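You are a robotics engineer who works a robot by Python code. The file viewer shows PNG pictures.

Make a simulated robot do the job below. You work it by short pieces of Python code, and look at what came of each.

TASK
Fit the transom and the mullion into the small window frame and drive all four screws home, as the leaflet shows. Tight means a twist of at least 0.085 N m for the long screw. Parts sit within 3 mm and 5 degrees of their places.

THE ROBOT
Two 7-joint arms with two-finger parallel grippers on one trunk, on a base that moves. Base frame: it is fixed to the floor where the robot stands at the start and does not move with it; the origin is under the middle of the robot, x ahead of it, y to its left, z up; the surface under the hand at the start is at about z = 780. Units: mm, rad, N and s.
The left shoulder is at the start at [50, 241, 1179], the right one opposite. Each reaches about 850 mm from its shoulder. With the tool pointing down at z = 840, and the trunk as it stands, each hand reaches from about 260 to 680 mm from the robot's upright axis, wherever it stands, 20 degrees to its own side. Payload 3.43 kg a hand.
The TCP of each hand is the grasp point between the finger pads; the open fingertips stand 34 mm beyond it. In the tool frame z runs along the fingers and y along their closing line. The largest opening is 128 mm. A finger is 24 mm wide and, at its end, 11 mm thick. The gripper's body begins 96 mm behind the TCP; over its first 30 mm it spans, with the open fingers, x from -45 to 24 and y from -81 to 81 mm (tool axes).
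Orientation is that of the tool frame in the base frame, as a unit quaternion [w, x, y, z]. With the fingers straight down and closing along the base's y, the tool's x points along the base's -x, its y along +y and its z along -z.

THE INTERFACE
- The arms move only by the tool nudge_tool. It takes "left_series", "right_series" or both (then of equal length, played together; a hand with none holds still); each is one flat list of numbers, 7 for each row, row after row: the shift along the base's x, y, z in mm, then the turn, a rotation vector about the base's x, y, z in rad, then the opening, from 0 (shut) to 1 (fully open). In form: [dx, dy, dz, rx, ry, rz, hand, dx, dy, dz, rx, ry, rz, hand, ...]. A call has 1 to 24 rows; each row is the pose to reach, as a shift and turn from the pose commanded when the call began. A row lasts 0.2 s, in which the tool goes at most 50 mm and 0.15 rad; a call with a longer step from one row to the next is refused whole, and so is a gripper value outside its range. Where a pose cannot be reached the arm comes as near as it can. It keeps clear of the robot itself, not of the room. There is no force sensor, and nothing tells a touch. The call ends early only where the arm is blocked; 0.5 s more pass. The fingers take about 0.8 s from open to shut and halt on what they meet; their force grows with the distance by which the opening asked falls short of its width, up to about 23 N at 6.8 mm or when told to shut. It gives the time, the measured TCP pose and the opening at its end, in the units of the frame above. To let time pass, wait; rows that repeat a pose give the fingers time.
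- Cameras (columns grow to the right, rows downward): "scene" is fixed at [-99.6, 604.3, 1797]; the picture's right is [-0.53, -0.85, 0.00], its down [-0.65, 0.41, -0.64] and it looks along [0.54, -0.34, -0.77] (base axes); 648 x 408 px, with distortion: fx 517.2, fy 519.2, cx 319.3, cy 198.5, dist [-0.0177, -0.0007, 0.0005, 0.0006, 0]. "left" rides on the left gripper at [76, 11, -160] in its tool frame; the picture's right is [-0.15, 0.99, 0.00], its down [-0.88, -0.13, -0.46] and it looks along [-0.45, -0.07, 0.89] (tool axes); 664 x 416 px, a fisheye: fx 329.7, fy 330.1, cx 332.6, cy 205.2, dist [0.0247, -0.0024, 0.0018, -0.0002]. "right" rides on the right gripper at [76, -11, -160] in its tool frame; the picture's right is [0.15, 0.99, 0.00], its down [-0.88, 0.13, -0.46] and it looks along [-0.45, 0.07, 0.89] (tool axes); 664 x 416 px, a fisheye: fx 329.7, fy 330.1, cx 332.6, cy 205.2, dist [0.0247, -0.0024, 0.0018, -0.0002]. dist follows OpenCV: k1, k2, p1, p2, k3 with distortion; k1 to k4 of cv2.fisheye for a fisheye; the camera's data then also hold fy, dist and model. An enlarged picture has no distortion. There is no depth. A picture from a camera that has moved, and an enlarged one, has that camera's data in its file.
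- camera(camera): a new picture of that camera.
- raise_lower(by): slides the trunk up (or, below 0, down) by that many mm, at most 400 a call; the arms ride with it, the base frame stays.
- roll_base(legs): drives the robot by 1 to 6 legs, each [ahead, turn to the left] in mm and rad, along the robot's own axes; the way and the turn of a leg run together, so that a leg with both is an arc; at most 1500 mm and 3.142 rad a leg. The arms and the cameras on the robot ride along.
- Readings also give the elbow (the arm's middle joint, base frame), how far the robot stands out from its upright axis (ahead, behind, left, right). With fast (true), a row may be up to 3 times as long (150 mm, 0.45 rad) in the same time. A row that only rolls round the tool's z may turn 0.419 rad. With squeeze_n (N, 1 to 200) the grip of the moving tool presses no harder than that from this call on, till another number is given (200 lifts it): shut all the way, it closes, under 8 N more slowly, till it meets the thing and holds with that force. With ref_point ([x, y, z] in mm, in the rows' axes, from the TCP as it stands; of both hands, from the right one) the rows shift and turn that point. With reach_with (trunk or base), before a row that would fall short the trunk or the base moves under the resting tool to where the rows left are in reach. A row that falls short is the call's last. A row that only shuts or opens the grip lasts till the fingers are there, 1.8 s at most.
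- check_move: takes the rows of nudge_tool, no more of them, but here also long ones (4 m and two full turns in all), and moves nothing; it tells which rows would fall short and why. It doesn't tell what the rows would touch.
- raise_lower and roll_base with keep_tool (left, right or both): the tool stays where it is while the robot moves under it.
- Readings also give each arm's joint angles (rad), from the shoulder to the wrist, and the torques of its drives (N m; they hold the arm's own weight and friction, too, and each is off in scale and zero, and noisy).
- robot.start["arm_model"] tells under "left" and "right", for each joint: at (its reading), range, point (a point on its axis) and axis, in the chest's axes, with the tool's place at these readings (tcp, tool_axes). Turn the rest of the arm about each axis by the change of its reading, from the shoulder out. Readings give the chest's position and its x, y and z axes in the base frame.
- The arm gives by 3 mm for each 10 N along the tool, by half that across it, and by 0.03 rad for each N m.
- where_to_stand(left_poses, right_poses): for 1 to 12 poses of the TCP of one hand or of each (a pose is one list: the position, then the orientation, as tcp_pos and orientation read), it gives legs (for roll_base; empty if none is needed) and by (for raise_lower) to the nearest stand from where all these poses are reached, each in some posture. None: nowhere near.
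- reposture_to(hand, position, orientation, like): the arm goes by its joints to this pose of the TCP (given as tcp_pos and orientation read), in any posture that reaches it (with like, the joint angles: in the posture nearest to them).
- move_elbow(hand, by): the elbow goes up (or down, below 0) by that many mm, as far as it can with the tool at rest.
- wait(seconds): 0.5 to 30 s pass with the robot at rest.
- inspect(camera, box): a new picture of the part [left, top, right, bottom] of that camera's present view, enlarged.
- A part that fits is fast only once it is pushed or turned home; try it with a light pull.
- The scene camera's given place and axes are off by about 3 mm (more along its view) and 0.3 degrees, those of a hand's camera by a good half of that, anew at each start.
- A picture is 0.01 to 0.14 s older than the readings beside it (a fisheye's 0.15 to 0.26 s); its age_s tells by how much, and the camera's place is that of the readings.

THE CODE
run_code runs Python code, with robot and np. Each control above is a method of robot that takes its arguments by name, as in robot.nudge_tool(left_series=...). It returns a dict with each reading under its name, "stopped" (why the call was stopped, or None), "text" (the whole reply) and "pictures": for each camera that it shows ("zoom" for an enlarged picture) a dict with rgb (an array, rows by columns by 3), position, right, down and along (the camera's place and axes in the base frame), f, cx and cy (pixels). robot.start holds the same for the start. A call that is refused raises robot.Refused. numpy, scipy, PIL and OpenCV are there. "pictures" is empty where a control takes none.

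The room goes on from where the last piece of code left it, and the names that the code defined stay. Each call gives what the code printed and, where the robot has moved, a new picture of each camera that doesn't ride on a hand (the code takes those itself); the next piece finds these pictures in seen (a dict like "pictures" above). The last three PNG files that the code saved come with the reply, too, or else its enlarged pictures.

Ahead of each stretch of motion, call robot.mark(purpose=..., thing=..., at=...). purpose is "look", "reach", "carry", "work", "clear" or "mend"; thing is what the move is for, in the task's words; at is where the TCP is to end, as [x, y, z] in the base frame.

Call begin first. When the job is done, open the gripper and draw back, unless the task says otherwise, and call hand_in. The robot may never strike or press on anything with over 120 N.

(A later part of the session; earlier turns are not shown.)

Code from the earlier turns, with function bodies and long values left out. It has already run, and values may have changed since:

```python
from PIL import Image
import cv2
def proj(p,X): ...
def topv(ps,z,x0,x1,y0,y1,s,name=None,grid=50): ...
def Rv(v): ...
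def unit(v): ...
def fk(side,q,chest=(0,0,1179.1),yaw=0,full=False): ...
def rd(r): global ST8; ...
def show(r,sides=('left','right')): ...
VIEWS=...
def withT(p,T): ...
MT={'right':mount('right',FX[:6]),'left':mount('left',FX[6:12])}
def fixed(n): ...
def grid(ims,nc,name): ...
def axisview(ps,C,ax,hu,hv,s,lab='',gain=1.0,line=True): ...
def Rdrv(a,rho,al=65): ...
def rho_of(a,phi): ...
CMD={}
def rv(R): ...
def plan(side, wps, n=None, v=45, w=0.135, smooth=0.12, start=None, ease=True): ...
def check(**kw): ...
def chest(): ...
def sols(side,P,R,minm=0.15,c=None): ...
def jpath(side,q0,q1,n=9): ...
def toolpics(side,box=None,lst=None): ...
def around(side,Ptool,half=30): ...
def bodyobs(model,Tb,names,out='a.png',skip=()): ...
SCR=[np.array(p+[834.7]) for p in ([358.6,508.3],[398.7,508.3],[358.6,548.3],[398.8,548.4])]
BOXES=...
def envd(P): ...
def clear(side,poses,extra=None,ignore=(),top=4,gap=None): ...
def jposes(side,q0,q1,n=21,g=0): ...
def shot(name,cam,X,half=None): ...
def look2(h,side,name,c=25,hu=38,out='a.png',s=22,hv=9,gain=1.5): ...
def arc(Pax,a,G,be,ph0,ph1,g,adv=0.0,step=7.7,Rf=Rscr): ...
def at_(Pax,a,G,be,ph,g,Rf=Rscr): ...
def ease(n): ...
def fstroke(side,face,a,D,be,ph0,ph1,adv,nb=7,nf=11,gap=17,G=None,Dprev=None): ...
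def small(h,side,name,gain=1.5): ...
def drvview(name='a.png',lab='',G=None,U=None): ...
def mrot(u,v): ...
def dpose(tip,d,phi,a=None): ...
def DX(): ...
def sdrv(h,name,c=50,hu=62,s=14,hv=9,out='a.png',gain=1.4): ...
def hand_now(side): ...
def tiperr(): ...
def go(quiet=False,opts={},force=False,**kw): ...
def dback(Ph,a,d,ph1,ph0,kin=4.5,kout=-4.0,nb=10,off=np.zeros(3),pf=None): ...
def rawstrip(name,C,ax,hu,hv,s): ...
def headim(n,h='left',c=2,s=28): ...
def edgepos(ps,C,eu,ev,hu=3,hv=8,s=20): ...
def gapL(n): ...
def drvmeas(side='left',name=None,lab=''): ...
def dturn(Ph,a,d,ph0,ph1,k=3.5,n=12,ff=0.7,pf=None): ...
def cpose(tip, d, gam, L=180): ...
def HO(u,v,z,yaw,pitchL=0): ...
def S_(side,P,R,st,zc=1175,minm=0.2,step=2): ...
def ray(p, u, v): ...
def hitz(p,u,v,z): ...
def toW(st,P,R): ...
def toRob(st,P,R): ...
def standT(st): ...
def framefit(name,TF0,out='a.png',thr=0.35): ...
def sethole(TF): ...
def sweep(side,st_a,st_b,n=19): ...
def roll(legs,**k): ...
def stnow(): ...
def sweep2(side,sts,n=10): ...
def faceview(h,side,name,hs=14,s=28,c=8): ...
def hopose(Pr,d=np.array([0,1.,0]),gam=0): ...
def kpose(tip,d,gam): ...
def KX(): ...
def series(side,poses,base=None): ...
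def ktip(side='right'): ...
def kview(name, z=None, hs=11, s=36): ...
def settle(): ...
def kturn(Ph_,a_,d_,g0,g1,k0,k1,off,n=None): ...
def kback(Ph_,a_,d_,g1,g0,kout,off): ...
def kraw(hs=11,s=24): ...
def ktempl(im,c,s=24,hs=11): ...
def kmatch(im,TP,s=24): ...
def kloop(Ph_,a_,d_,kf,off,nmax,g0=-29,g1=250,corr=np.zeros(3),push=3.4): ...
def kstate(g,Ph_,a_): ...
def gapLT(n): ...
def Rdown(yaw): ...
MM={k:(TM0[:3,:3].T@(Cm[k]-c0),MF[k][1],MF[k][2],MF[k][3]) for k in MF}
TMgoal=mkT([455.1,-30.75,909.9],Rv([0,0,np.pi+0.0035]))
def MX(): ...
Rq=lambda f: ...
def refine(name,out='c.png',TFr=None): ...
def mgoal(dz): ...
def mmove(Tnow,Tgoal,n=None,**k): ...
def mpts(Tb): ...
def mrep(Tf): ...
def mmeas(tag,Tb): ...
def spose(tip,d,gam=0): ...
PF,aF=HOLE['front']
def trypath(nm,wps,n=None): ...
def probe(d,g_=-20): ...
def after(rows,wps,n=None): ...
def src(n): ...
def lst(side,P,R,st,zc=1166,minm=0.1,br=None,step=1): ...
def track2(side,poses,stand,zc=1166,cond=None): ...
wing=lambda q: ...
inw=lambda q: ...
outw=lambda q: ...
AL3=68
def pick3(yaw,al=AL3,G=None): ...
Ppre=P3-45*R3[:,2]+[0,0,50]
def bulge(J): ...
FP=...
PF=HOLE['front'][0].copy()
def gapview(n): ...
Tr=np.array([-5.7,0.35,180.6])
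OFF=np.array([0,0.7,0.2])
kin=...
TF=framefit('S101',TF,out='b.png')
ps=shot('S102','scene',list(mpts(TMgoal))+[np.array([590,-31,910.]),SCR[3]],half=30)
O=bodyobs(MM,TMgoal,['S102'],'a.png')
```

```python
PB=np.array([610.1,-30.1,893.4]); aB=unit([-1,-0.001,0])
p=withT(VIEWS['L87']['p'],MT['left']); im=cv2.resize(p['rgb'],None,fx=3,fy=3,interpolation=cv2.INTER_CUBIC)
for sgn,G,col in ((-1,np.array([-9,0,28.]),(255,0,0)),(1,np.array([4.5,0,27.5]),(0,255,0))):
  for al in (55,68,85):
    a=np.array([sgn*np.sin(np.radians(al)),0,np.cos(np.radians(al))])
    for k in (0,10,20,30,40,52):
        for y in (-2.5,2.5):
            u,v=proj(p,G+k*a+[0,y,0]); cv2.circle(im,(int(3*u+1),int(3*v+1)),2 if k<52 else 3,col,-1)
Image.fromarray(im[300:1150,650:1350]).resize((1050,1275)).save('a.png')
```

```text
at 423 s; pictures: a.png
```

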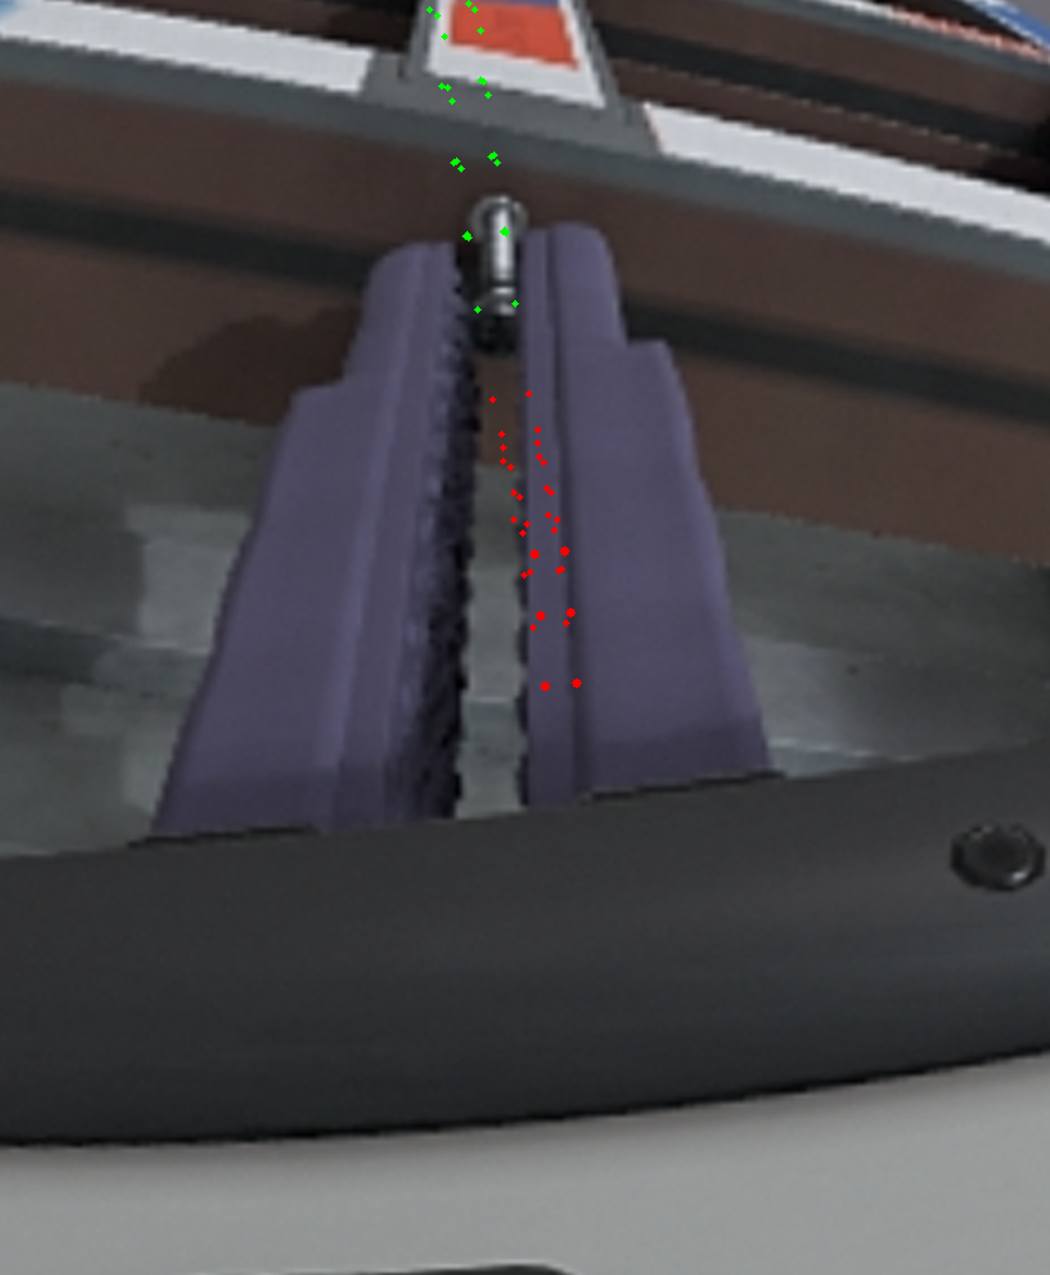

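```python
ALD=98; GD=np.array([0,0,24.])
def hop2(Pr,az,el,tilt,sx=1):
    d=np.array([np.cos(np.radians(az))*np.cos(np.radians(el)),np.sin(np.radians(az))*np.cos(np.radians(el)),np.sin(np.radians(el))])
    rho=unit(np.array([0,0,1.])-d*d[2]); rho=Rv(d*np.radians(tilt))@rho
    RL=Rdrv(d,rho,ALD); x=sx*np.cross(d,rho); RR=np.array([x,np.cross(d,x),d]).T
    return (np.array(Pr,float)+18*d-RL@GD,RL),(np.array(Pr,float),RR)
c0=(np.array([0,0,1166.]),0.0); out=[]
for X in (330,400,470):
  for Y in (230,300,370):
    for Z in (1030,):
      for az in (45,65,85):
        for tilt in (-45,-20,0,20):
            L,Rr=hop2([X,Y,Z],az,0,tilt)
            try: sl=[s for s in sols('left',*L,0.1,c0) if s[0][1]>1.8 and s[0][5]>0]; sr=[s for s in sols('right',*Rr,0.1,c0) if s[0][5]<-0.3 and s[0][2]<0]
            except AttributeError: continue
            if sl and sr:
                a=max(sl,key=lambda s:s[1]); b=max(sr,key=lambda s:s[1]); out.append((round(min(a[1],b[1]),2),round(a[1],2),round(b[1],2),X,Y,Z,az,tilt,np.round(a[0],2).tolist(),np.round(b[0],2).tolist()))
out.sort(reverse=True)
for o in out[:25]: print(o)
```

```text
(np.float64(0.64), np.float64(0.72), np.float64(0.64), 330, 230, 1030, 85, -20, [-0.11, 1.82, 0.54, 2.5, -1.28, 1.29, -0.63], [1.35, 0.24, -1.82, 1.95, -0.91, -0.34, 0.28])
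(np.float64(0.6), np.float64(0.73), np.float64(0.6), 470, 230, 1030, 65, -45, [-0.27, 1.84, 0.32, 2.23, -1.45, 0.66, -1.29], [1.2, 0.2, -1.6, 1.7, -0.51, -0.39, -0.65])
(np.float64(0.6), np.float64(0.69), np.float64(0.6), 400, 230, 1030, 65, -45, [0.53, 1.88, -0.45, 2.46, -1.44, 0.64, -1.28], [1.1, 0.2, -1.6, 1.92, -0.41, -0.58, -0.86])
(np.float64(0.6), np.float64(0.61), np.float64(0.6), 400, 230, 1030, 65, -20, [-0.49, 1.96, 0.73, 2.17, -1.17, 1.17, -1.21], [1.1, 0.2, -1.6, 1.92, -0.41, -0.58, -0.43])
(np.float64(0.6), np.float64(0.6), np.float64(0.6), 400, 230, 1030, 85, -20, [-0.49, 1.96, 0.78, 2.28, -1.32, 1.2, -0.71], [1.51, 0.2, -1.94, 1.72, -1.49, -0.37, 1.02])
(np.float64(0.58), np.float64(0.69), np.float64(0.58), 470, 230, 1030, 85, -45, [-0.46, 1.86, 0.57, 2.41, -1.96, 0.87, -0.47], [1.42, 0.18, -1.81, 1.45, -2.27, -0.33, 1.34])
(np.float64(0.57), np.float64(0.74), np.float64(0.57), 330, 230, 1030, 65, -20, [-0.05, 1.82, 0.41, 2.4, -1.17, 1.24, -1.13], [0.92, 0.17, -1.57, 2.08, -0.38, -0.74, -0.67])
(np.float64(0.55), np.float64(0.55), np.float64(0.64), 330, 230, 1030, 85, 0, [-0.59, 2.01, 0.91, 2.2, -1.03, 1.46, -0.73], [1.35, 0.24, -1.82, 1.95, -0.91, -0.34, 0.62])
(np.float64(0.46), np.float64(0.46), np.float64(0.57), 330, 230, 1030, 65, 0, [-0.55, 2.1, 0.81, 2.14, -0.96, 1.42, -1.13], [0.92, 0.17, -1.57, 2.08, -0.38, -0.74, -0.32])
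(np.float64(0.45), np.float64(0.63), np.float64(0.45), 470, 230, 1030, 45, -45, [-0.42, 1.93, 0.37, 1.98, -0.78, 0.7, -2.17], [1.04, 0.05, -1.54, 1.76, -0.44, -0.9, -0.91])
(np.float64(0.44), np.float64(0.44), np.float64(0.6), 470, 230, 1030, 65, -20, [-0.7, 2.12, 0.83, 1.91, -1.12, 1.11, -1.34], [1.2, 0.2, -1.6, 1.7, -0.51, -0.39, -0.21])
(np.float64(0.44), np.float64(0.44), np.float64(0.58), 470, 230, 1030, 85, -20, [-0.67, 2.12, 0.84, 2.03, -1.29, 1.12, -0.83], [1.42, 0.18, -1.81, 1.45, -2.27, -0.33, 1.78])
(np.float64(0.43), np.float64(0.67), np.float64(0.43), 330, 300, 1030, 85, -20, [0.84, 1.81, -0.45, 2.42, -1.25, 1.34, -0.95], [1.28, 0.03, -1.75, 1.74, -0.74, -0.3, 0.09])
(np.float64(0.43), np.float64(0.54), np.float64(0.43), 330, 300, 1030, 85, 0, [-0.1, 2.02, 0.3, 2.13, -0.97, 1.41, -1.04], [1.28, 0.03, -1.75, 1.74, -0.74, -0.3, 0.43])
(np.float64(0.42), np.float64(0.73), np.float64(0.42), 400, 230, 1030, 45, -45, [0.27, 1.84, -0.25, 2.22, -0.91, 0.74, -2.06], [0.94, 0.02, -1.58, 1.93, -0.5, -1.08, -1.0])
(np.float64(0.42), np.float64(0.53), np.float64(0.42), 400, 230, 1030, 45, -20, [-0.62, 1.99, 0.81, 2.04, -1.04, 1.21, -1.67], [0.94, 0.02, -1.58, 1.93, -0.5, -1.08, -0.57])
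(np.float64(0.39), np.float64(0.39), np.float64(0.6), 400, 230, 1030, 85, 0, [-0.72, 2.17, 0.92, 1.94, -1.02, 1.41, -0.87], [1.51, 0.2, -1.94, 1.72, -1.49, -0.37, 1.37])
(np.float64(0.38), np.float64(0.74), np.float64(0.38), 400, 300, 1030, 85, -20, [-0.08, 1.82, 0.35, 2.2, -1.3, 1.26, -0.97], [1.49, -0.02, -1.92, 1.52, -1.4, -0.36, 1.0])
(np.float64(0.38), np.float64(0.74), np.float64(0.38), 400, 300, 1030, 65, -20, [-0.2, 1.83, 0.43, 2.08, -1.16, 1.27, -1.44], [1.05, -0.02, -1.55, 1.69, -0.37, -0.56, -0.52])
(np.float64(0.38), np.float64(0.72), np.float64(0.38), 400, 300, 1030, 65, -45, [1.66, 1.84, -1.46, 2.31, -1.32, 0.94, -1.62], [1.05, -0.02, -1.55, 1.69, -0.37, -0.56, -0.96])
(np.float64(0.38), np.float64(0.49), np.float64(0.38), 400, 300, 1030, 85, 0, [-0.65, 2.02, 0.84, 1.88, -1.07, 1.51, -1.04], [1.49, -0.02, -1.92, 1.52, -1.4, -0.36, 1.35])
(np.float64(0.38), np.float64(0.45), np.float64(0.38), 400, 300, 1030, 65, 0, [-0.63, 2.11, 0.75, 1.82, -1.0, 1.49, -1.43], [1.05, -0.02, -1.55, 1.69, -0.37, -0.56, -0.17])
(np.float64(0.37), np.float64(0.74), np.float64(0.37), 470, 300, 1030, 65, -45, [0.23, 1.83, -0.22, 2.11, -1.16, 0.67, -1.7], [1.15, -0.03, -1.55, 1.48, -0.44, -0.37, -0.77])
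(np.float64(0.37), np.float64(0.52), np.float64(0.37), 470, 300, 1030, 65, -20, [-0.52, 2.05, 0.59, 1.82, -1.04, 1.13, -1.57], [1.15, -0.03, -1.55, 1.48, -0.44, -0.37, -0.34])
(np.float64(0.36), np.float64(0.73), np.float64(0.36), 470, 300, 1030, 85, -45, [0.26, 1.84, -0.21, 2.33, -1.76, 0.73, -0.83], [1.41, -0.04, -1.81, 1.23, -2.23, -0.33, 1.35])
at 423 s; pictures: none, as the robot has not moved
```

```python
BOXES['transom']=([569.5,-241.7,855],[610.5,299.3,910])
HOL,HOR=hop2([400,290,1040],62,0,-20)
Ph_,Rh_=toW(stnow(),*HOR); P0,R0,_=CMD['right']
# path: pull back and up first, then swing left; the roll goes the negative way (joint 7 winds back)
def kpath(P0,R0,P1,R1,via,n,rollsign=-1):
    z0,z1=R0[:,2],R1[:,2]; ax=np.cross(z0,z1); sw=unit(ax)*np.arctan2(np.linalg.norm(ax),z0@z1)
    tw=rv((Rv(sw)@R0).T@R1)[2]
    if tw*rollsign<0: tw+=2*np.pi*rollsign
    out=[]
    for s in ease(n):
        P=(1-s)**2*P0+2*s*(1-s)*np.array(via)+s*s*P1; out.append((P,Rv(sw*s)@R0@Rv(np.array([0,0,tw*s])),0))
    return out,np.degrees(tw)
tr,tw=kpath(P0,R0,Ph_,Rh_,P0+[-70,20,110],11); print(np.round(Ph_),tw); clear('right',tr,KX(),gap=29)
print([np.round(p[0]+p[1]@Tr).tolist() for p in tr])
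check(right=tr)
stB=(24,-113,0); stC=(24,-113,-70)
sv=CMD['right']; CMD['right']=list(tr[-1]); clear('right',sweep2('right',[stnow(),stB,stC],15),KX(),gap=29); CMD['right']=sv
clear('left',sweep2('left',[stnow(),(40,-113,0)],15),gap=22)
```

```text
[ -22.  177. 1040.] -173.2366063498799
[((19.5, 0), ('shaft', 'railF')), ((59.5, 0), ('shaft', 'mullion')), ((116.2, 0), ('collar', 'railF')), ((123.7, 0), ('shaft', 'table'))]
[[290.0, -16.0, 907.0], [274.0, 12.0, 929.0], [256.0, 43.0, 948.0], [235.0, 76.0, 966.0], [212.0, 112.0, 982.0], [187.0, 150.0, 996.0], [161.0, 189.0, 1008.0], [133.0, 230.0, 1018.0], [104.0, 273.0, 1027.0], [74.0, 316.0, 1035.0], [59.0, 338.0, 1038.0]]
every row is in reach
[((59.8, 13), ('body', 'railF')), ((59.8, 19), ('body', 'mullion')), ((59.8, 25), ('body', 'railR')), ((78.0, 19), ('wrist', 'railF'))]
[((62.1, 14), ('finger', 'scr3')), ((82.5, 13), ('finger', 'block')), ((89.6, 14), ('body', 'postFL')), ((92.4, 14), ('body', 'railF'))]
at 423 s; pictures: scene
```

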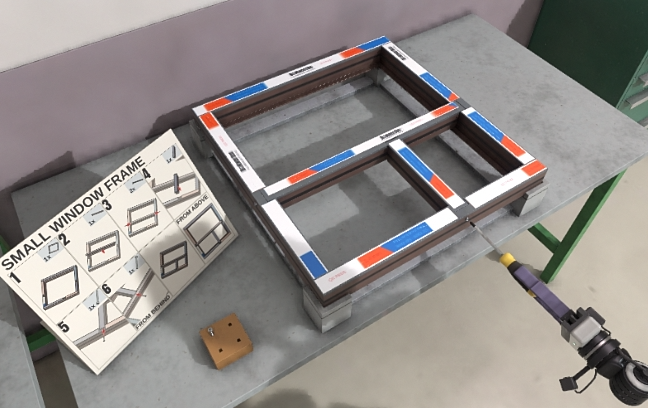

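```python
HOL,HOR=hop2([400,290,1060],62,0,-20); Ph_,Rh_=toW(stnow(),*HOR)
tr,tw=kpath(P0,R0,Ph_,Rh_,P0+[-70,10,120],11)
robot.mark(purpose='clear',thing='screwdriver, away from the front screw',at=[float(v) for v in Ph_])
r=go(right=tr,opts=dict(fast=True)); show(r)
def armclear(side,sts,n=12,rad=60):
    q=ST8[side+'_joint angles']; zc=ST8['chest position'][2]; worst={}
    for A,B in zip(sts[:-1],sts[1:]):
        for s in np.linspace(0,1,n):
            st=np.array(A)*(1-s)+s*np.array(B); pts=fk(side,q,(st[0],st[1],zc),np.radians(st[2]),True)[2]
            for nm,(a,b) in (('upper',(1,3)),('fore',(3,5))):
                for k,d in envd(np.linspace(pts[a],pts[b],10)).items():
                    if d.min()-rad<worst.get((nm,k),(1e9,))[0]: worst[nm,k]=(round(float(d.min()-rad)),np.round(st).tolist())
    print(sorted([(v,k) for k,v in worst.items()])[:3])
armclear('right',[stnow(),stB,stC]); armclear('left',[stnow(),stB])
```

```text
right t 425.9 pos [-23.0, 177.8, 1058.3] err [-0.7  0.7 -1.7] [-0.0003 -0.0087 -0.0004] gap 28.8 q [1.473, -0.065, -1.833, 1.782, -0.374, -0.822, -0.04] tq [11.95, -0.22, 9.11, 0.53, -0.87, -0.49, 0.17] elbow [-68.2, -314.6, 1130.2] chest [-424.2, -111.1, 1164.8]
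t 425.9 stopped None base [-427.0, -114.2, -0.005] chest [-424.2, -111.1, 1164.8]
left [-104.0, 525.2, 920.7] [-0.105, 0.815, 0.154, 0.548] gap 22.3 q [0.724, 2.089, -1.758, 2.028, -1.145, -0.658, -0.244] tq [0.17, 7.5, 5.01, -0.45, -0.27, -1.52, -0.09] elbow [-465.0, 409.1, 1264.6]
right [-23.0, 177.8, 1058.3] [-0.645, 0.704, -0.049, 0.293] gap 28.8 q [1.473, -0.065, -1.833, 1.782, -0.374, -0.822, -0.04] tq [11.95, -0.22, 9.11, 0.53, -0.87, -0.49, 0.17] elbow [-68.2, -314.6, 1130.2]
[((89, [24.0, -113.0, -32.0]), ('fore', 'railF')), ((90, [24.0, -113.0, -38.0]), ('fore', 'railR')), ((92, [24.0, -113.0, -6.0]), ('fore', 'mullion'))]
[((158, [24.0, -113.0, 0.0]), ('fore', 'postFL')), ((165, [24.0, -113.0, 0.0]), ('fore', 'railF')), ((165, [24.0, -113.0, 0.0]), ('fore', 'railL'))]
at 426 s; pictures: scene
```

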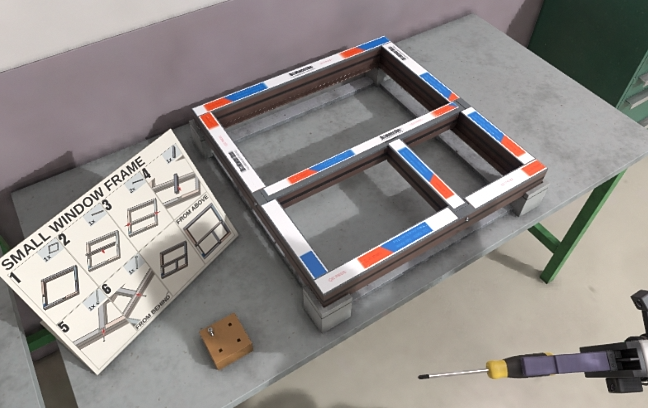

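```python
robot.mark(purpose='reach',thing='last screw',at=[float(v) for v in Ppre])
r=roll([[446,0.005]])
print(stnow())
p=robot.camera(camera='left')['pictures']['left']; Image.fromarray(cv2.resize(p['rgb'],None,fx=2,fy=2,interpolation=cv2.INTER_CUBIC)).save('a.png')
```

```text
t 428.7 stopped None base [21.7, -113.9, -0.007] chest [22.3, -112.9, 1164.7]
left [340.1, 523.2, 919.9] [-0.106, 0.815, 0.155, 0.548] gap 22.3 q [0.724, 2.089, -1.759, 2.028, -1.145, -0.658, -0.244] tq [0.2, 7.74, 4.99, -0.08, -0.28, -1.59, -0.1] elbow [-18.5, 405.0, 1263.3]
right [422.5, 177.3, 1058.8] [-0.645, 0.705, -0.051, 0.29] gap 28.8 q [1.475, -0.066, -1.829, 1.782, -0.367, -0.822, -0.04] tq [11.9, -0.89, 8.62, 0.77, -0.88, -0.65, 0.09] elbow [377.4, -313.7, 1128.0]
[]
(np.float64(22.3), np.float64(-112.9), np.float64(-0.2062639151900622))
at 429 s; pictures: scene, a.png
```

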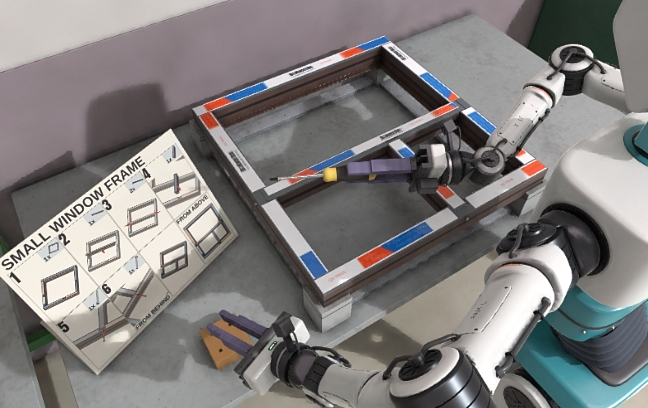

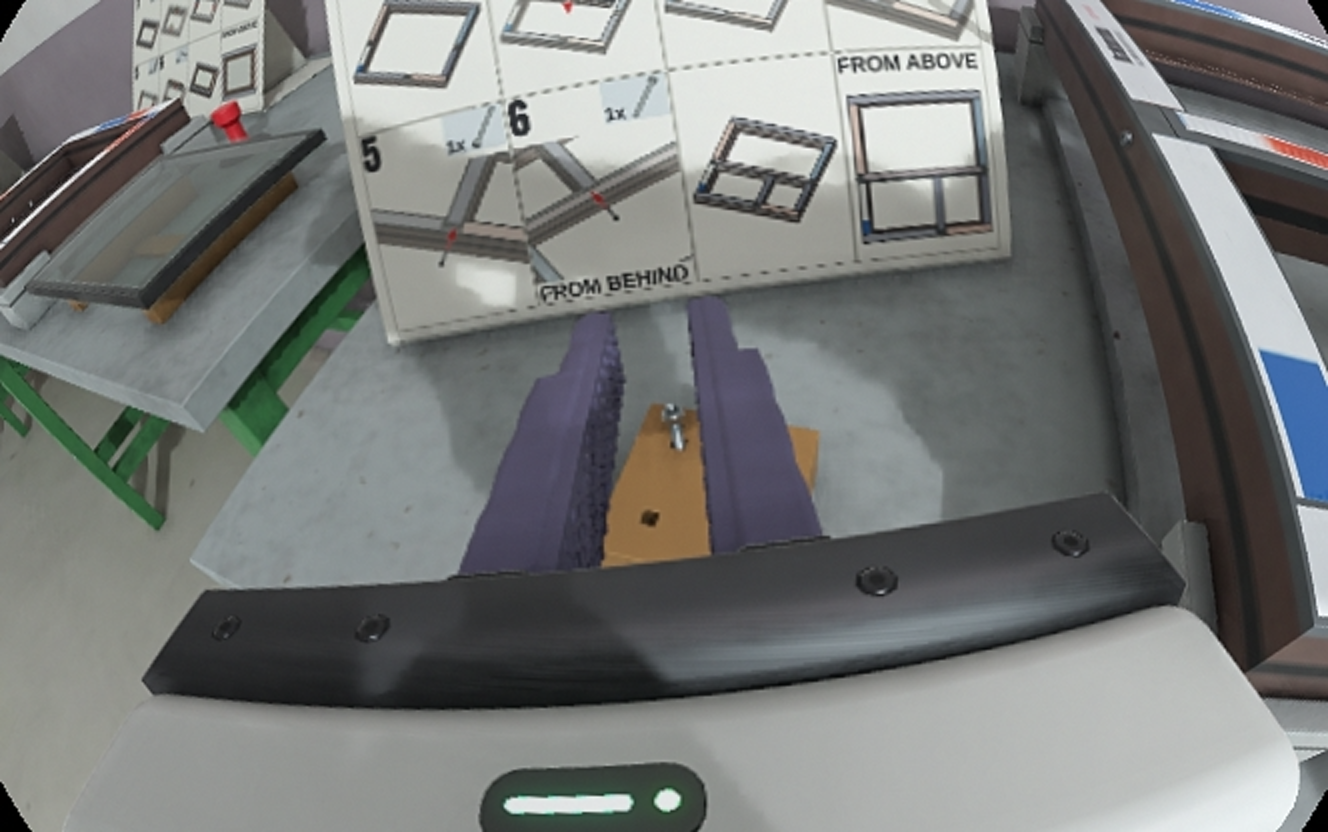

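```python
ps=shot('L103','left',[SCR[3]],half=30)
im1,ev=axisview(ps,SCR[3],[0,0,-1],24,12,20,'L103',1.2); print(ev)
im2,ev2=axisview(fixed('S102'),SCR[3],[0,0,-1],24,12,20,'S102',1.2); print(ev2)
grid([im1,im2],1,'a.png')
```

```text
[-0.4445  0.8958  0.    ]
[0.1098 0.994  0.    ]
at 429 s; pictures: a.png
```

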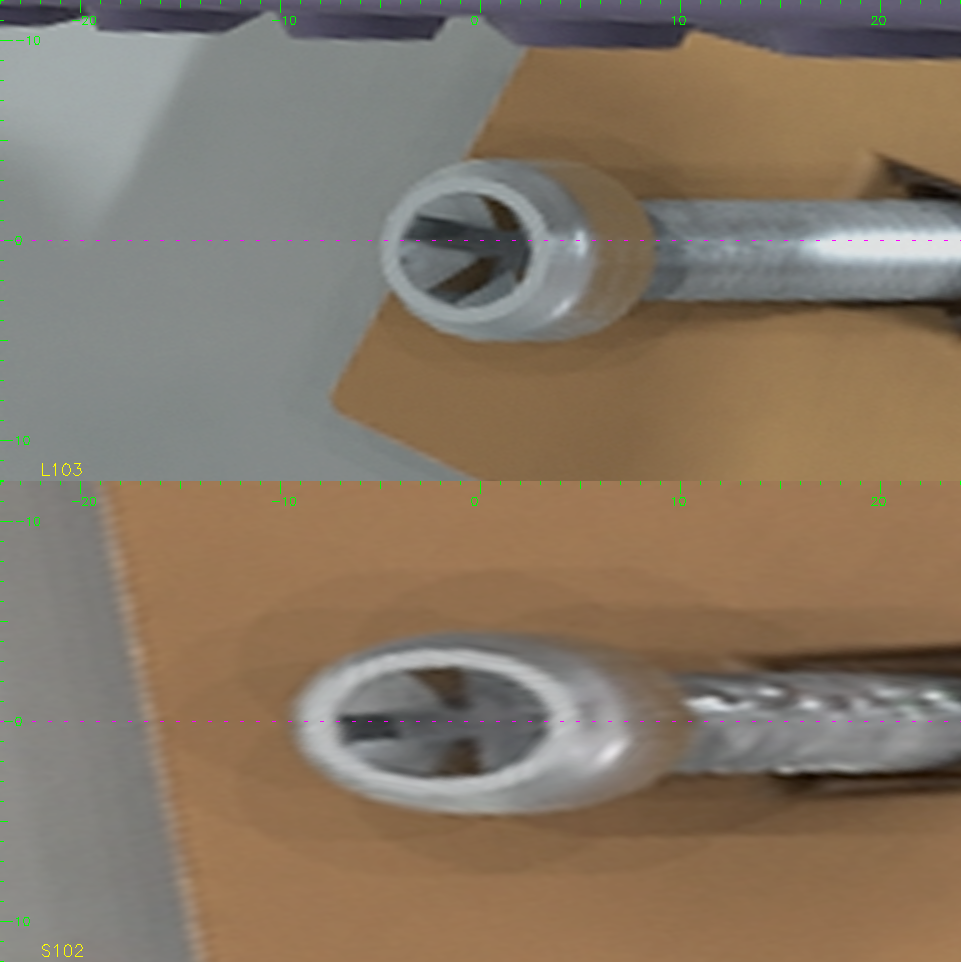

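```python
G3=np.array([-8.5,0,28.]); P3,R3=pick3(22); P3=P3+np.array([-0.2,0.4,-0.4]); o=22/128
rows=plan('left',[(P3-12*R3[:,2]+[0,0,6],R3,o),(P3,R3,o)],n=5); clear('left',rows,ignore=('scr3',))
robot.mark(purpose='reach',thing='last screw',at=[float(v) for v in P3])
r=go(left=rows); r=settle()
ps=toolpics('left',lst=[around('left',G3,36)]); A3=np.array([-np.sin(np.radians(AL3)),0,np.cos(np.radians(AL3))])
im1,ev=axisview(ps,G3,A3,24,14,20,'L104 tool',1.2); print(ev)
ps=shot('S104','scene',[SCR[3]],half=24); im2,ev2=axisview(ps,SCR[3],[0,0,-1],24,14,20,'S104',1.2)
grid([im1,im2],1,'a.png'); H=hand_now('left'); print('screw in tool',np.round(H[:3,:3].T@(SCR[3]-H[:3,3]),2))
```

```text
[((14.8, 4), ('finger', 'block')), ((48.8, 4), ('finger', 'table')), ((61.7, 4), ('body', 'block')), ((63.2, 4), ('body', 'postFL'))]
left t 430.7 pos [377.3, 541.2, 852.6] err [-0.2  0.9 -0.1] [ 0.0018  0.0004 -0.0017] gap 22.3 q [0.726, 1.827, -1.805, 1.798, -1.103, -0.726, -0.246] tq [0.97, 8.61, 4.71, -0.62, -0.26, -1.58, -0.1] elbow [33.2, 434.3, 1206.5] chest [23.8, -112.2, 1163.7]
[-0.0353 -0.9955 -0.0875]
screw in tool [-8.19  1.75 28.08]
at 431 s; pictures: scene, a.png
```

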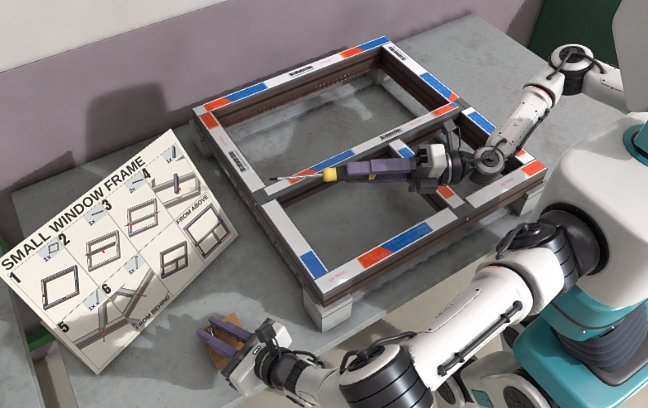

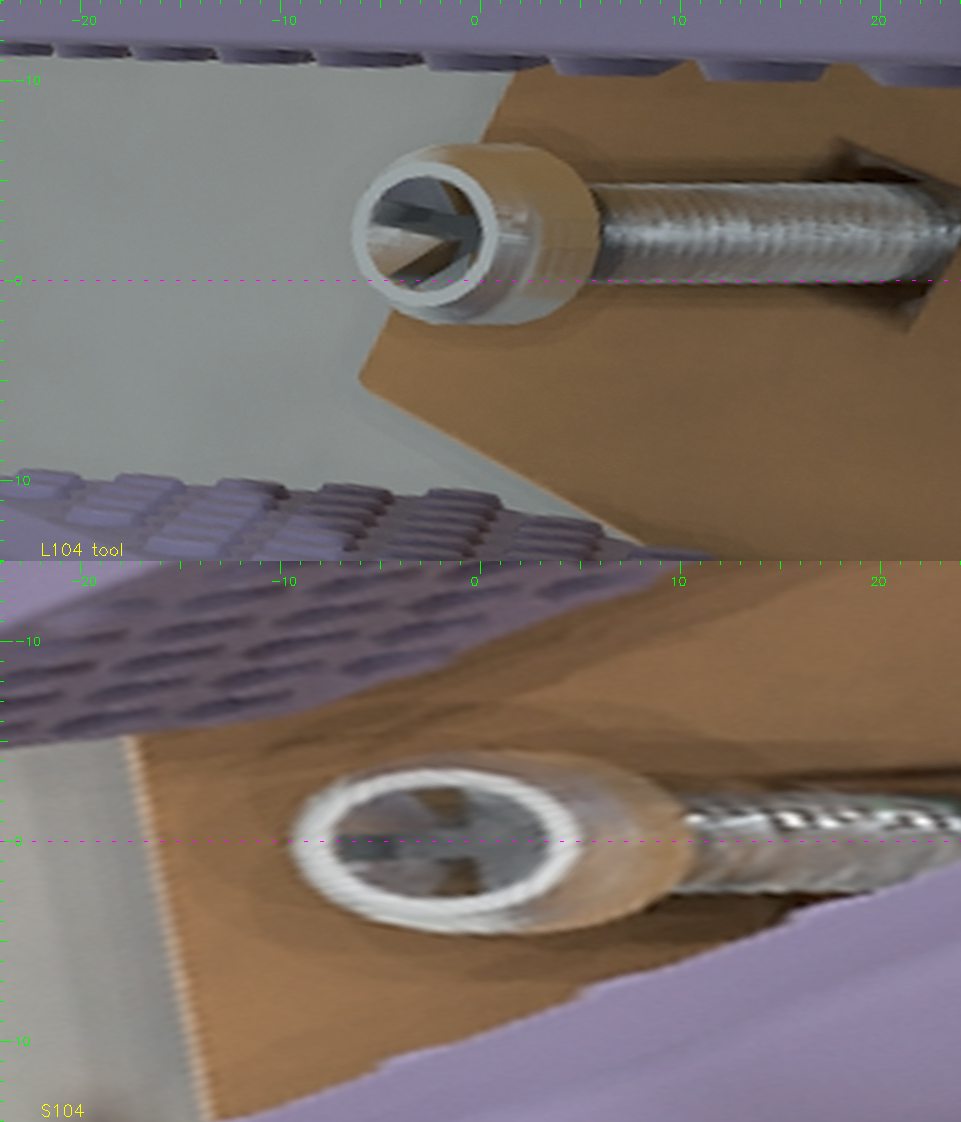

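```python
P3b=P3+2.0*R3[:,1]+[0,0,0.4]
r=go(left=[(P3b,R3,o*0.8),(P3b,R3,0)]); r=settle()
ps=toolpics('left',lst=[around('left',G3,36)])
im1,ev=axisview(ps,G3,A3,24,14,20,'L105 tool',1.2)
ps=shot('S105','scene',[SCR[3]],half=24); im2,ev2=axisview(ps,SCR[3],[0,0,-1],24,14,20,'S105',1.2)
grid([im1,im2],1,'a.png'); H=hand_now('left'); print('screw in tool',np.round(H[:3,:3].T@(SCR[3]-H[:3,3]),2),r['left_finger_gap'])
```

```text
left t 431.8 pos [377.2, 538.5, 854.3] err [-1.   0.1  1.2] [0.0036 0.0025 0.0024] gap 7.9 q [0.726, 1.829, -1.801, 1.808, -1.093, -0.726, -0.258] tq [1.5, 8.12, 4.96, -0.27, -0.24, -1.53, -0.08] elbow [33.2, 434.3, 1206.5] chest [23.8, -112.2, 1163.7]
screw in tool [-9.23 -0.59 27.87] 7.9
at 432 s; pictures: scene, a.png
```

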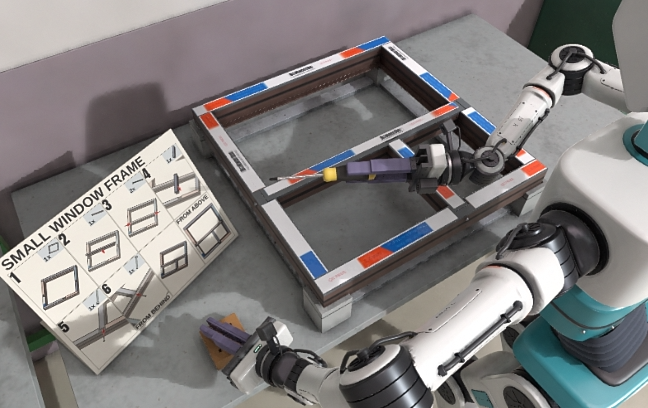

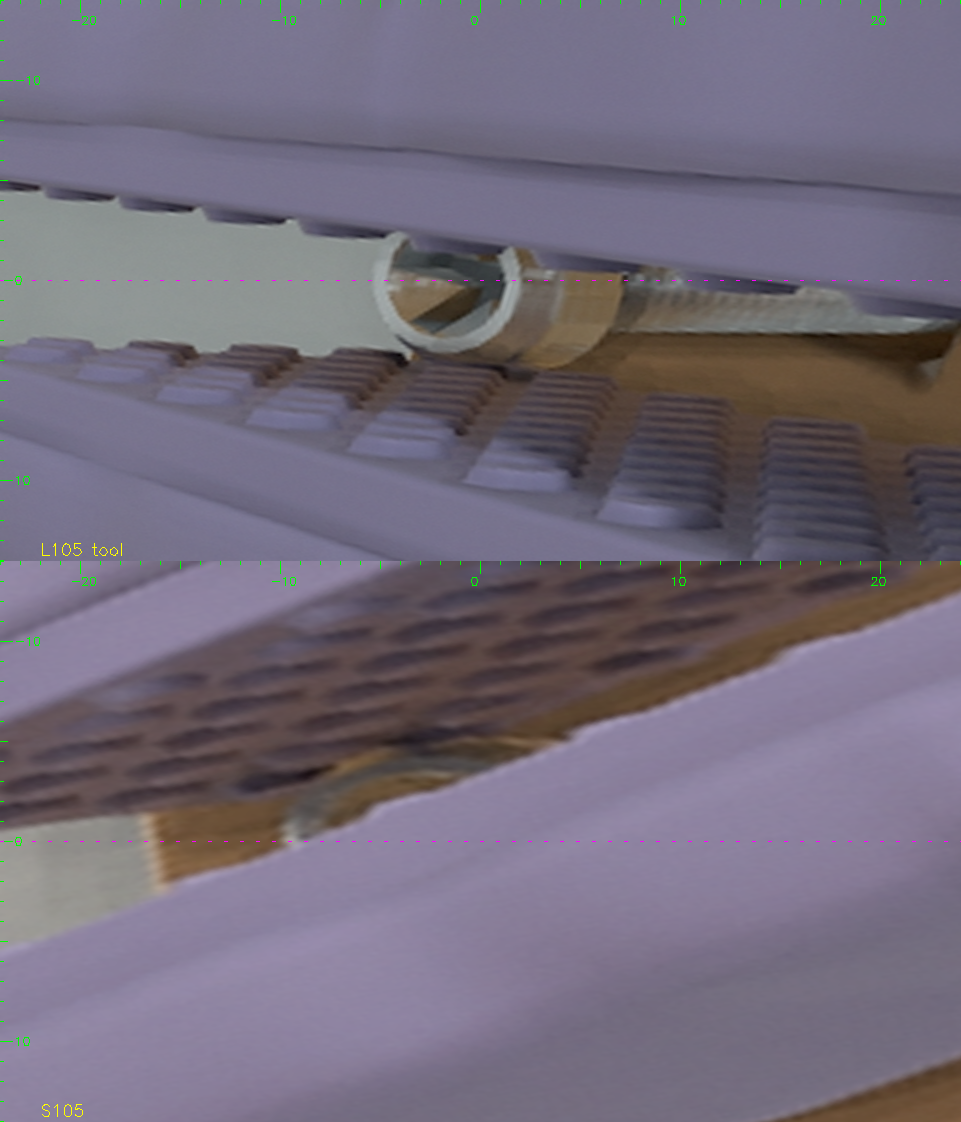

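```python
G3=np.array([-8.9,0,28.]); Ts=G3+52*A3; Us=A3.copy()
def SX3(): return {'screw':(np.array([Ts-k*Us for k in range(0,55,5)]),3)}
def rpose(tip,phi,a=None):
    a=aB if a is None else a; R=Rdrv(a,rho_of(a,phi),AL3)@mrot(A3,Us).T; return (np.array(tip)-R@Ts,R,0)
print(np.round(rpose(PB,0)[1]@Us,4))
stC=(23,-113,-70); zc=1164
for ph in (-40,-20,0,20):
    P,R,_=rpose(PB-25*aB+[0,0,110],ph); print('phi',ph,np.round(P)); 
    ss=[s for s in sols('left',P,R,0.25,(np.array([stC[0],stC[1],zc]),np.radians(stC[2]))) if s[0][1]>1.6 and s[0][5]>0]
    for s in ss[::2]: print('    ',np.round(s[0],2),round(s[1],2),round(s[2]))
```

```text
[-1.    -0.001 -0.   ]
phi -40 [ 706.  -45. 1021.]
     [-0.51  2.23 -0.58  1.11 -0.78  1.74  0.61] 0.26 -18
     [-0.61  2.31 -0.69  1.11 -0.62  1.67  0.52] 0.25 -6
phi -20 [ 706.  -38. 1025.]
     [-0.05  2.14 -0.75  1.16 -0.81  1.72  0.5 ] 0.29 -36
     [-0.19  2.22 -0.81  1.16 -0.64  1.64  0.42] 0.35 -24
     [-0.32  2.29 -0.88  1.16 -0.47  1.58  0.32] 0.27 -12
phi 0 [ 706.  -30. 1026.]
     [ 0.45  2.08 -0.98  1.14 -0.81  1.74  0.38] 0.27 -54
     [ 0.27  2.14 -1.    1.14 -0.65  1.66  0.29] 0.35 -42
     [ 0.1   2.19 -1.04  1.14 -0.48  1.6   0.19] 0.37 -30
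     [-0.06  2.25 -1.09  1.14 -0.3   1.56  0.09] 0.32 -18
     [-0.21  2.3  -1.15  1.14 -0.12  1.53 -0.02] 0.27 -6
phi 20 [ 706.  -22. 1025.]
     [ 0.77  2.08 -1.24  1.06 -0.65  1.73  0.16] 0.27 -60
     [ 0.57  2.11 -1.25  1.06 -0.48  1.68  0.07] 0.33 -48
     [ 0.38  2.14 -1.28  1.06 -0.31  1.63 -0.03] 0.37 -36
     [ 0.2   2.17 -1.31  1.06 -0.13  1.61 -0.14] 0.39 -24
     [ 0.03  2.2  -1.35  1.06  0.05  1.61 -0.24] 0.37 -12
     [-0.14  2.22 -1.39  1.06  0.22  1.62 -0.35] 0.35 0
     [-0.31  2.23 -1.44  1.06  0.39  1.65 -0.45] 0.33 12
     [-0.48  2.24 -1.49  1.06  0.56  1.7  -0.55] 0.3 24
at 432 s; pictures: none, as the robot has not moved
```

```python
PHI=-15
Pq,Rq,_=rpose(PB-28*aB+[0,0,80],PHI); Pn,Rn=toW(stnow(),*toRob(stC,Pq,Rq)); print(np.round(Pn))
ss=[s for s in sols('left',Pn,Rn,0.25) if s[0][1]>1.6 and s[0][5]>0]; qT=min(ss,key=lambda s:abs(s[2]+42))[0]; print(np.round(qT,2))
P0,R0,_=CMD['left']; Pl=P0+[0,0,48]; qL=np.array(ST8['left_joint angles']); qU=min(sols('left',Pl,R0,0.1),key=lambda s:np.linalg.norm(s[0]-qL))[0]; print(np.round(qU,2))
jpath('left',qU,qT,9)
J=jposes('left',qU,qT,21); clear('left',J,SX3(),gap=8)
```

```text
[188. 558. 995.]
[ 0.08  2.06 -0.81  1.16 -0.85  1.68  0.49]
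[ 0.82  1.97 -1.76  1.91 -1.06 -0.6  -0.33]
[378. 538. 901.] [ 0.86  0.35 -0.37] wrist [175. 456. 990.] elbow [  -1.  422. 1230.]
[363. 562. 874.] [ 0.76  0.31 -0.57] wrist [ 183.  488. 1008.] elbow [   5.  421. 1241.]
[339. 583. 858.] [ 0.62  0.27 -0.73] wrist [ 192.  518. 1031.] elbow [  12.  420. 1251.]
[311. 598. 854.] [ 0.46  0.23 -0.86] wrist [ 202.  544. 1057.] elbow [  21.  419. 1261.]
[280. 606. 862.] [ 0.28  0.16 -0.95] wrist [ 214.  567. 1085.] elbow [  31.  417. 1270.]
[251. 606. 881.] [ 0.1   0.08 -0.99] wrist [ 227.  586. 1115.] elbow [  41.  416. 1278.]
[225. 597. 910.] [-0.07 -0.02 -1.  ] wrist [ 241.  602. 1145.] elbow [  53.  414. 1286.]
[204. 580. 949.] [-0.22 -0.14 -0.96] wrist [ 256.  613. 1176.] elbow [  65.  412. 1292.]
[188. 558. 995.] [-0.35 -0.27 -0.9 ] wrist [ 272.  621. 1207.] elbow [  79.  409. 1297.]
[((-11.6, 2), ('screw', 'block')), ((-5.8, 0), ('screw', 'scr3')), ((-0.1, 6), ('screw', 'table')), ((13.1, 3), ('finger', 'scr3'))]
at 432 s; pictures: none, as the robot has not moved
```

```python
def jblend(side,q0,q1,S,fa,fw,g=0):
    out=[]
    for s in S:
        w=np.array([fa(s)]*4+[fw(s)]*3); out.append(fk(side,np.array(q0)*(1-w)+w*np.array(q1),*chest())+(g,))
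    return out
def fixends(J,A,B,J0,S):
    # take out the model's error at both ends
    dP0=A[0]-J0[0]; dR0=rv(A[1]@J0[1].T); dP1=B[0]-J[-1][0]; dR1=rv(B[1]@J[-1][1].T)
    return [(P+(1-s)*dP0+s*dP1,Rv((1-s)*dR0+s*dR1)@R,g) for (P,R,g),s in zip(J,S)]
S=ease(11)
fa=lambda s:1-(1-s)**1.9; fw=lambda s:s**1.15
J=jblend('left',qU,qT,S,fa,fw); J0=fk('left',qU,*chest()); J=fixends(J,(Pl,R0),(Pn,Rn),J0,S)
up=[(P0+[0,0,k],R0,0) for k in (5,20,44)]
rows=up+J; clear('left',rows[2:],SX3(),gap=8,ignore=('scr3',))
for p in rows: print(np.round(p[0]),np.round(p[0]+p[1]@Ts),np.round(p[1][:,2],2))
check(left=rows)
for sg in (1,-1):
    ex=[(Pn,Rn@Rv(np.array([0,0,sg*np.radians(a)])),0) for a in (35,70,105,135)]; check(left=rows+ex)
```

```text
[((9.3, 0), ('screw', 'block')), ((43.3, 0), ('screw', 'table')), ((59.2, 0), ('finger', 'block')), ((83.8, 0), ('body', 'postFL'))]
[378. 538. 858.] [399. 547. 787.] [ 0.86  0.35 -0.37]
[378. 538. 873.] [399. 547. 802.] [ 0.86  0.35 -0.37]
[378. 538. 897.] [399. 547. 826.] [ 0.86  0.35 -0.37]
[378. 574. 910.] [395. 585. 838.] [ 0.83  0.38 -0.41]
[375. 623. 921.] [384. 634. 848.] [ 0.77  0.42 -0.49]
[368. 659. 931.] [369. 667. 857.] [ 0.68  0.44 -0.59]
[357. 683. 939.] [350. 686. 865.] [ 0.58  0.45 -0.68]
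[342. 694. 945.] [327. 688. 872.] [ 0.46  0.42 -0.78]
[322. 692. 949.] [301. 676. 879.] [ 0.33  0.37 -0.87]
[298. 678. 952.] [272. 650. 888.] [ 0.18  0.28 -0.94]
[270. 653. 957.] [241. 613. 901.] [ 0.03  0.15 -0.99]
[239. 619. 966.] [208. 568. 922.] [-0.12 -0.   -0.99]
[206. 579. 983.] [175. 519. 953.] [-0.28 -0.18 -0.94]
[188. 558. 995.] [158. 494. 973.] [-0.35 -0.27 -0.9 ]
every row is in reach
every row is in reach
every row is in reach
at 432 s; pictures: scene
```

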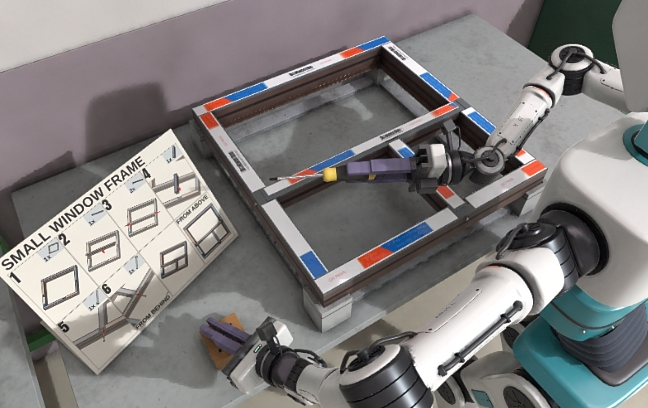

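```python
def trial(rows):
    out=[]
    for sg in (1,-1):
        P,R,_=rows[-1]; ex=[(P,R@Rv(np.array([0,0,sg*np.radians(a)])),0) for a in (35,70,105,135)]
        t=robot.check_move(left_series=series('left',rows+ex))['text']; out.append('ok' if 'every row' in t else t[:110])
    return out
for mix in (0,0.35,0.6):
    J2=[]
    for (P,R,g),s in zip(J,S):
        Ps=(1-s)**2*Pl+2*s*(1-s)*(Pl+[-10,10,55])+s*s*Pn; Rs=Rv(rv(Rn@R0.T)*s)@R0
        J2.append((Ps*(1-mix)+mix*P,Rv(rv(R@Rs.T)*mix)@Rs,0))
    print(mix,trial(up+J2),[round(np.linalg.norm(rv(b[1]@a[1].T)),3) for a,b in zip(J2[:-1],J2[1:])][:4]); clear('left',J2,SX3(),gap=8,ignore=('scr3',))
    globals()['JJ%d'%int(mix*100)]=J2
```

```text
0 ['ok', 'ok'] [np.float64(0.183), np.float64(0.183), np.float64(0.183), np.float64(0.183)]
[((18.0, 0), ('screw', 'block')), ((52.0, 0), ('screw', 'table')), ((66.9, 0), ('finger', 'block')), ((97.7, 0), ('body', 'postFL'))]
0.35 ['ok', 'ok'] [np.float64(0.154), np.float64(0.164), np.float64(0.172), np.float64(0.179)]
[((19.1, 0), ('screw', 'block')), ((53.1, 0), ('screw', 'table')), ((68.5, 0), ('finger', 'block')), ((102.5, 0), ('finger', 'table'))]
0.6 ['ok', 'ok'] [np.float64(0.136), np.float64(0.151), np.float64(0.165), np.float64(0.177)]
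[((19.9, 0), ('screw', 'block')), ((53.9, 0), ('screw', 'table')), ((69.2, 0), ('finger', 'block')), ((103.2, 0), ('finger', 'table'))]
at 432 s; pictures: scene
```

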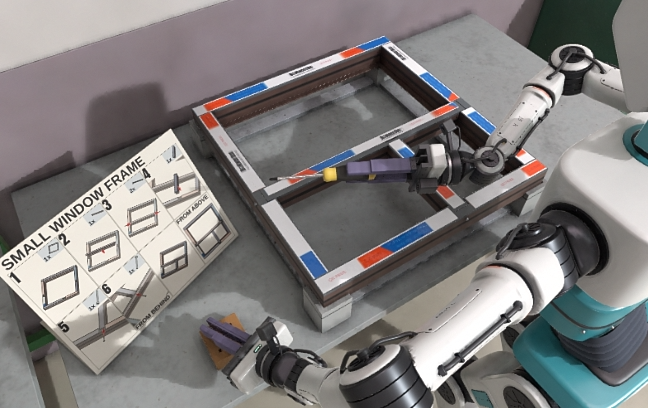

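```python
S=ease(15); J=fixends(jblend('left',qU,qT,S,fa,fw),(Pl,R0),(Pn,Rn),J0,S); J2=[]; mix=0.2
for (P,R,g),s in zip(J,S):
    Ps=(1-s)**2*Pl+2*s*(1-s)*(Pl+[-10,10,55])+s*s*Pn; Rs=Rv(rv(Rn@R0.T)*s)@R0
    J2.append((Ps*(1-mix)+mix*P,Rv(rv(R@Rs.T)*mix)@Rs,0))
rows=[(P0+[0,0,k],R0,0) for k in (5,20,42)]+J2; t=trial(rows); print(t)
if t==['ok','ok']:
    robot.mark(purpose='carry',thing='last screw',at=[float(v) for v in Pn])
    r=go(left=rows); 
    ps=toolpics('left',lst=[around('left',G3+20*A3,50)])
    im1,ev=axisview(ps,G3+20*A3,A3,36,14,20,'L106 tool',1.2); Image.fromarray(im1).save('a.png')
    armclear('left',[stnow(),stC]); armclear('right',[stnow(),stC]); clear('left',sweep2('left',[stnow(),(23,-113,-75)],30),SX3(),gap=8)
```

```text
['ok', 'ok']
left t 436.4 pos [188.2, 556.5, 994.9] err [-0.1 -1.6 -0.4] [0.0015 0.0026 0.0008] gap 7.9 q [-0.525, 2.344, -1.03, 1.162, -0.136, 1.456, 0.096] tq [5.01, 10.27, -0.7, -4.64, -0.36, 0.39, -0.13] elbow [188.3, 362.2, 1336.1] chest [23.9, -112.1, 1163.7]
[((152, [23.0, -113.0, -32.0]), ('fore', 'leaflet')), ((173, [23.0, -113.0, -70.0]), ('fore', 'wall')), ((197, [23.0, -113.0, -70.0]), ('upper', 'railF'))]
[((89, [24.0, -112.0, -0.0]), ('fore', 'railF')), ((91, [23.0, -113.0, -38.0]), ('fore', 'railR')), ((93, [24.0, -112.0, -7.0]), ('fore', 'mullion'))]
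[((46.6, 15), ('finger', 'railL')), ((46.6, 17), ('finger', 'transom')), ((60.4, 12), ('screw', 'railL')), ((60.4, 16), ('screw', 'transom'))]
at 436 s; pictures: scene, a.png
```

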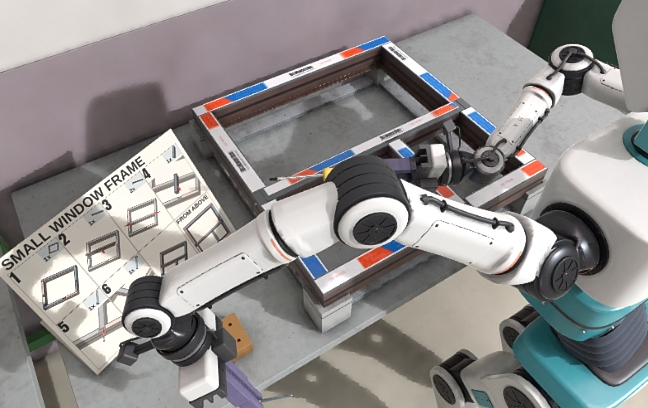

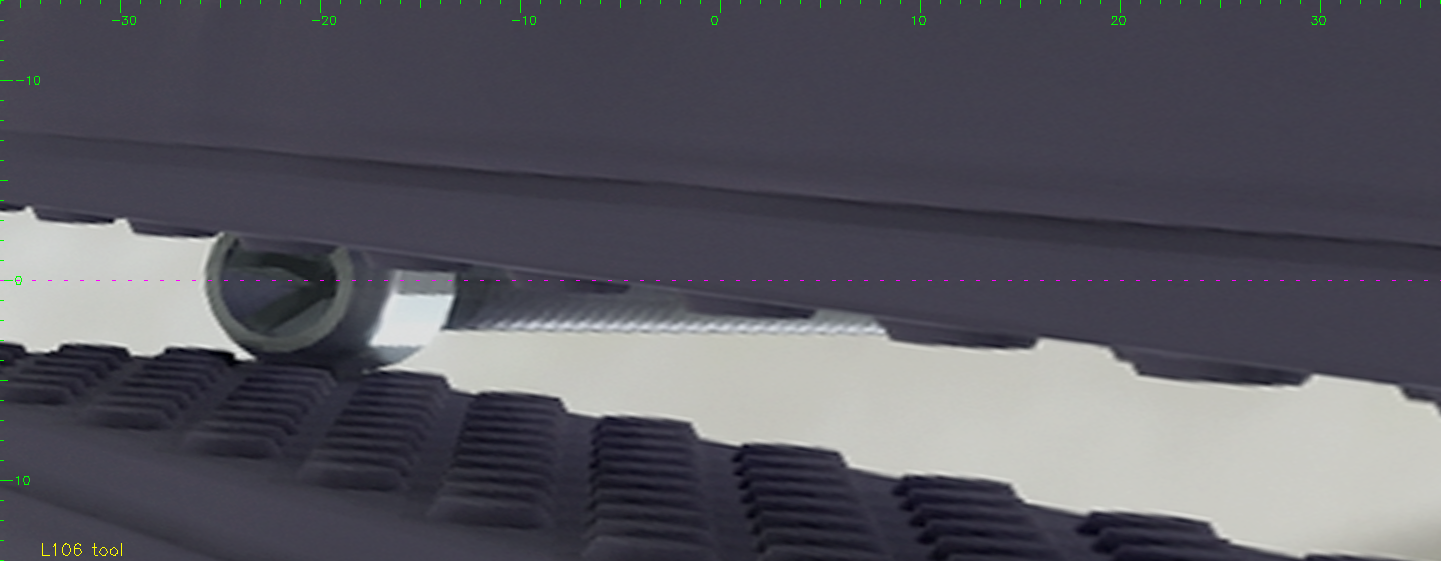

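```python
Us=unit(A3+[0,-0.008,0]); Ts=G3+52*Us
H=hand_now('left'); Tw=H[:3,:3]@Ts+H[:3,3]; Uw=H[:3,:3]@Us
ps=shot('S107','scene',[Tw-25*Uw],half=36); im,ev=axisview(ps,Tw-25*Uw,Uw,36,14,20,'S107',1.2); Image.fromarray(im).save('a.png')
print('ev in tool',np.round(H[:3,:3].T@ev,3),'view in tool',np.round(H[:3,:3].T@unit(Tw-ps[0]['position']),3))
```

```text
ev in tool [ 0.216 -0.827  0.518] view in tool [0.294 0.561 0.774]
at 436 s; pictures: a.png
```

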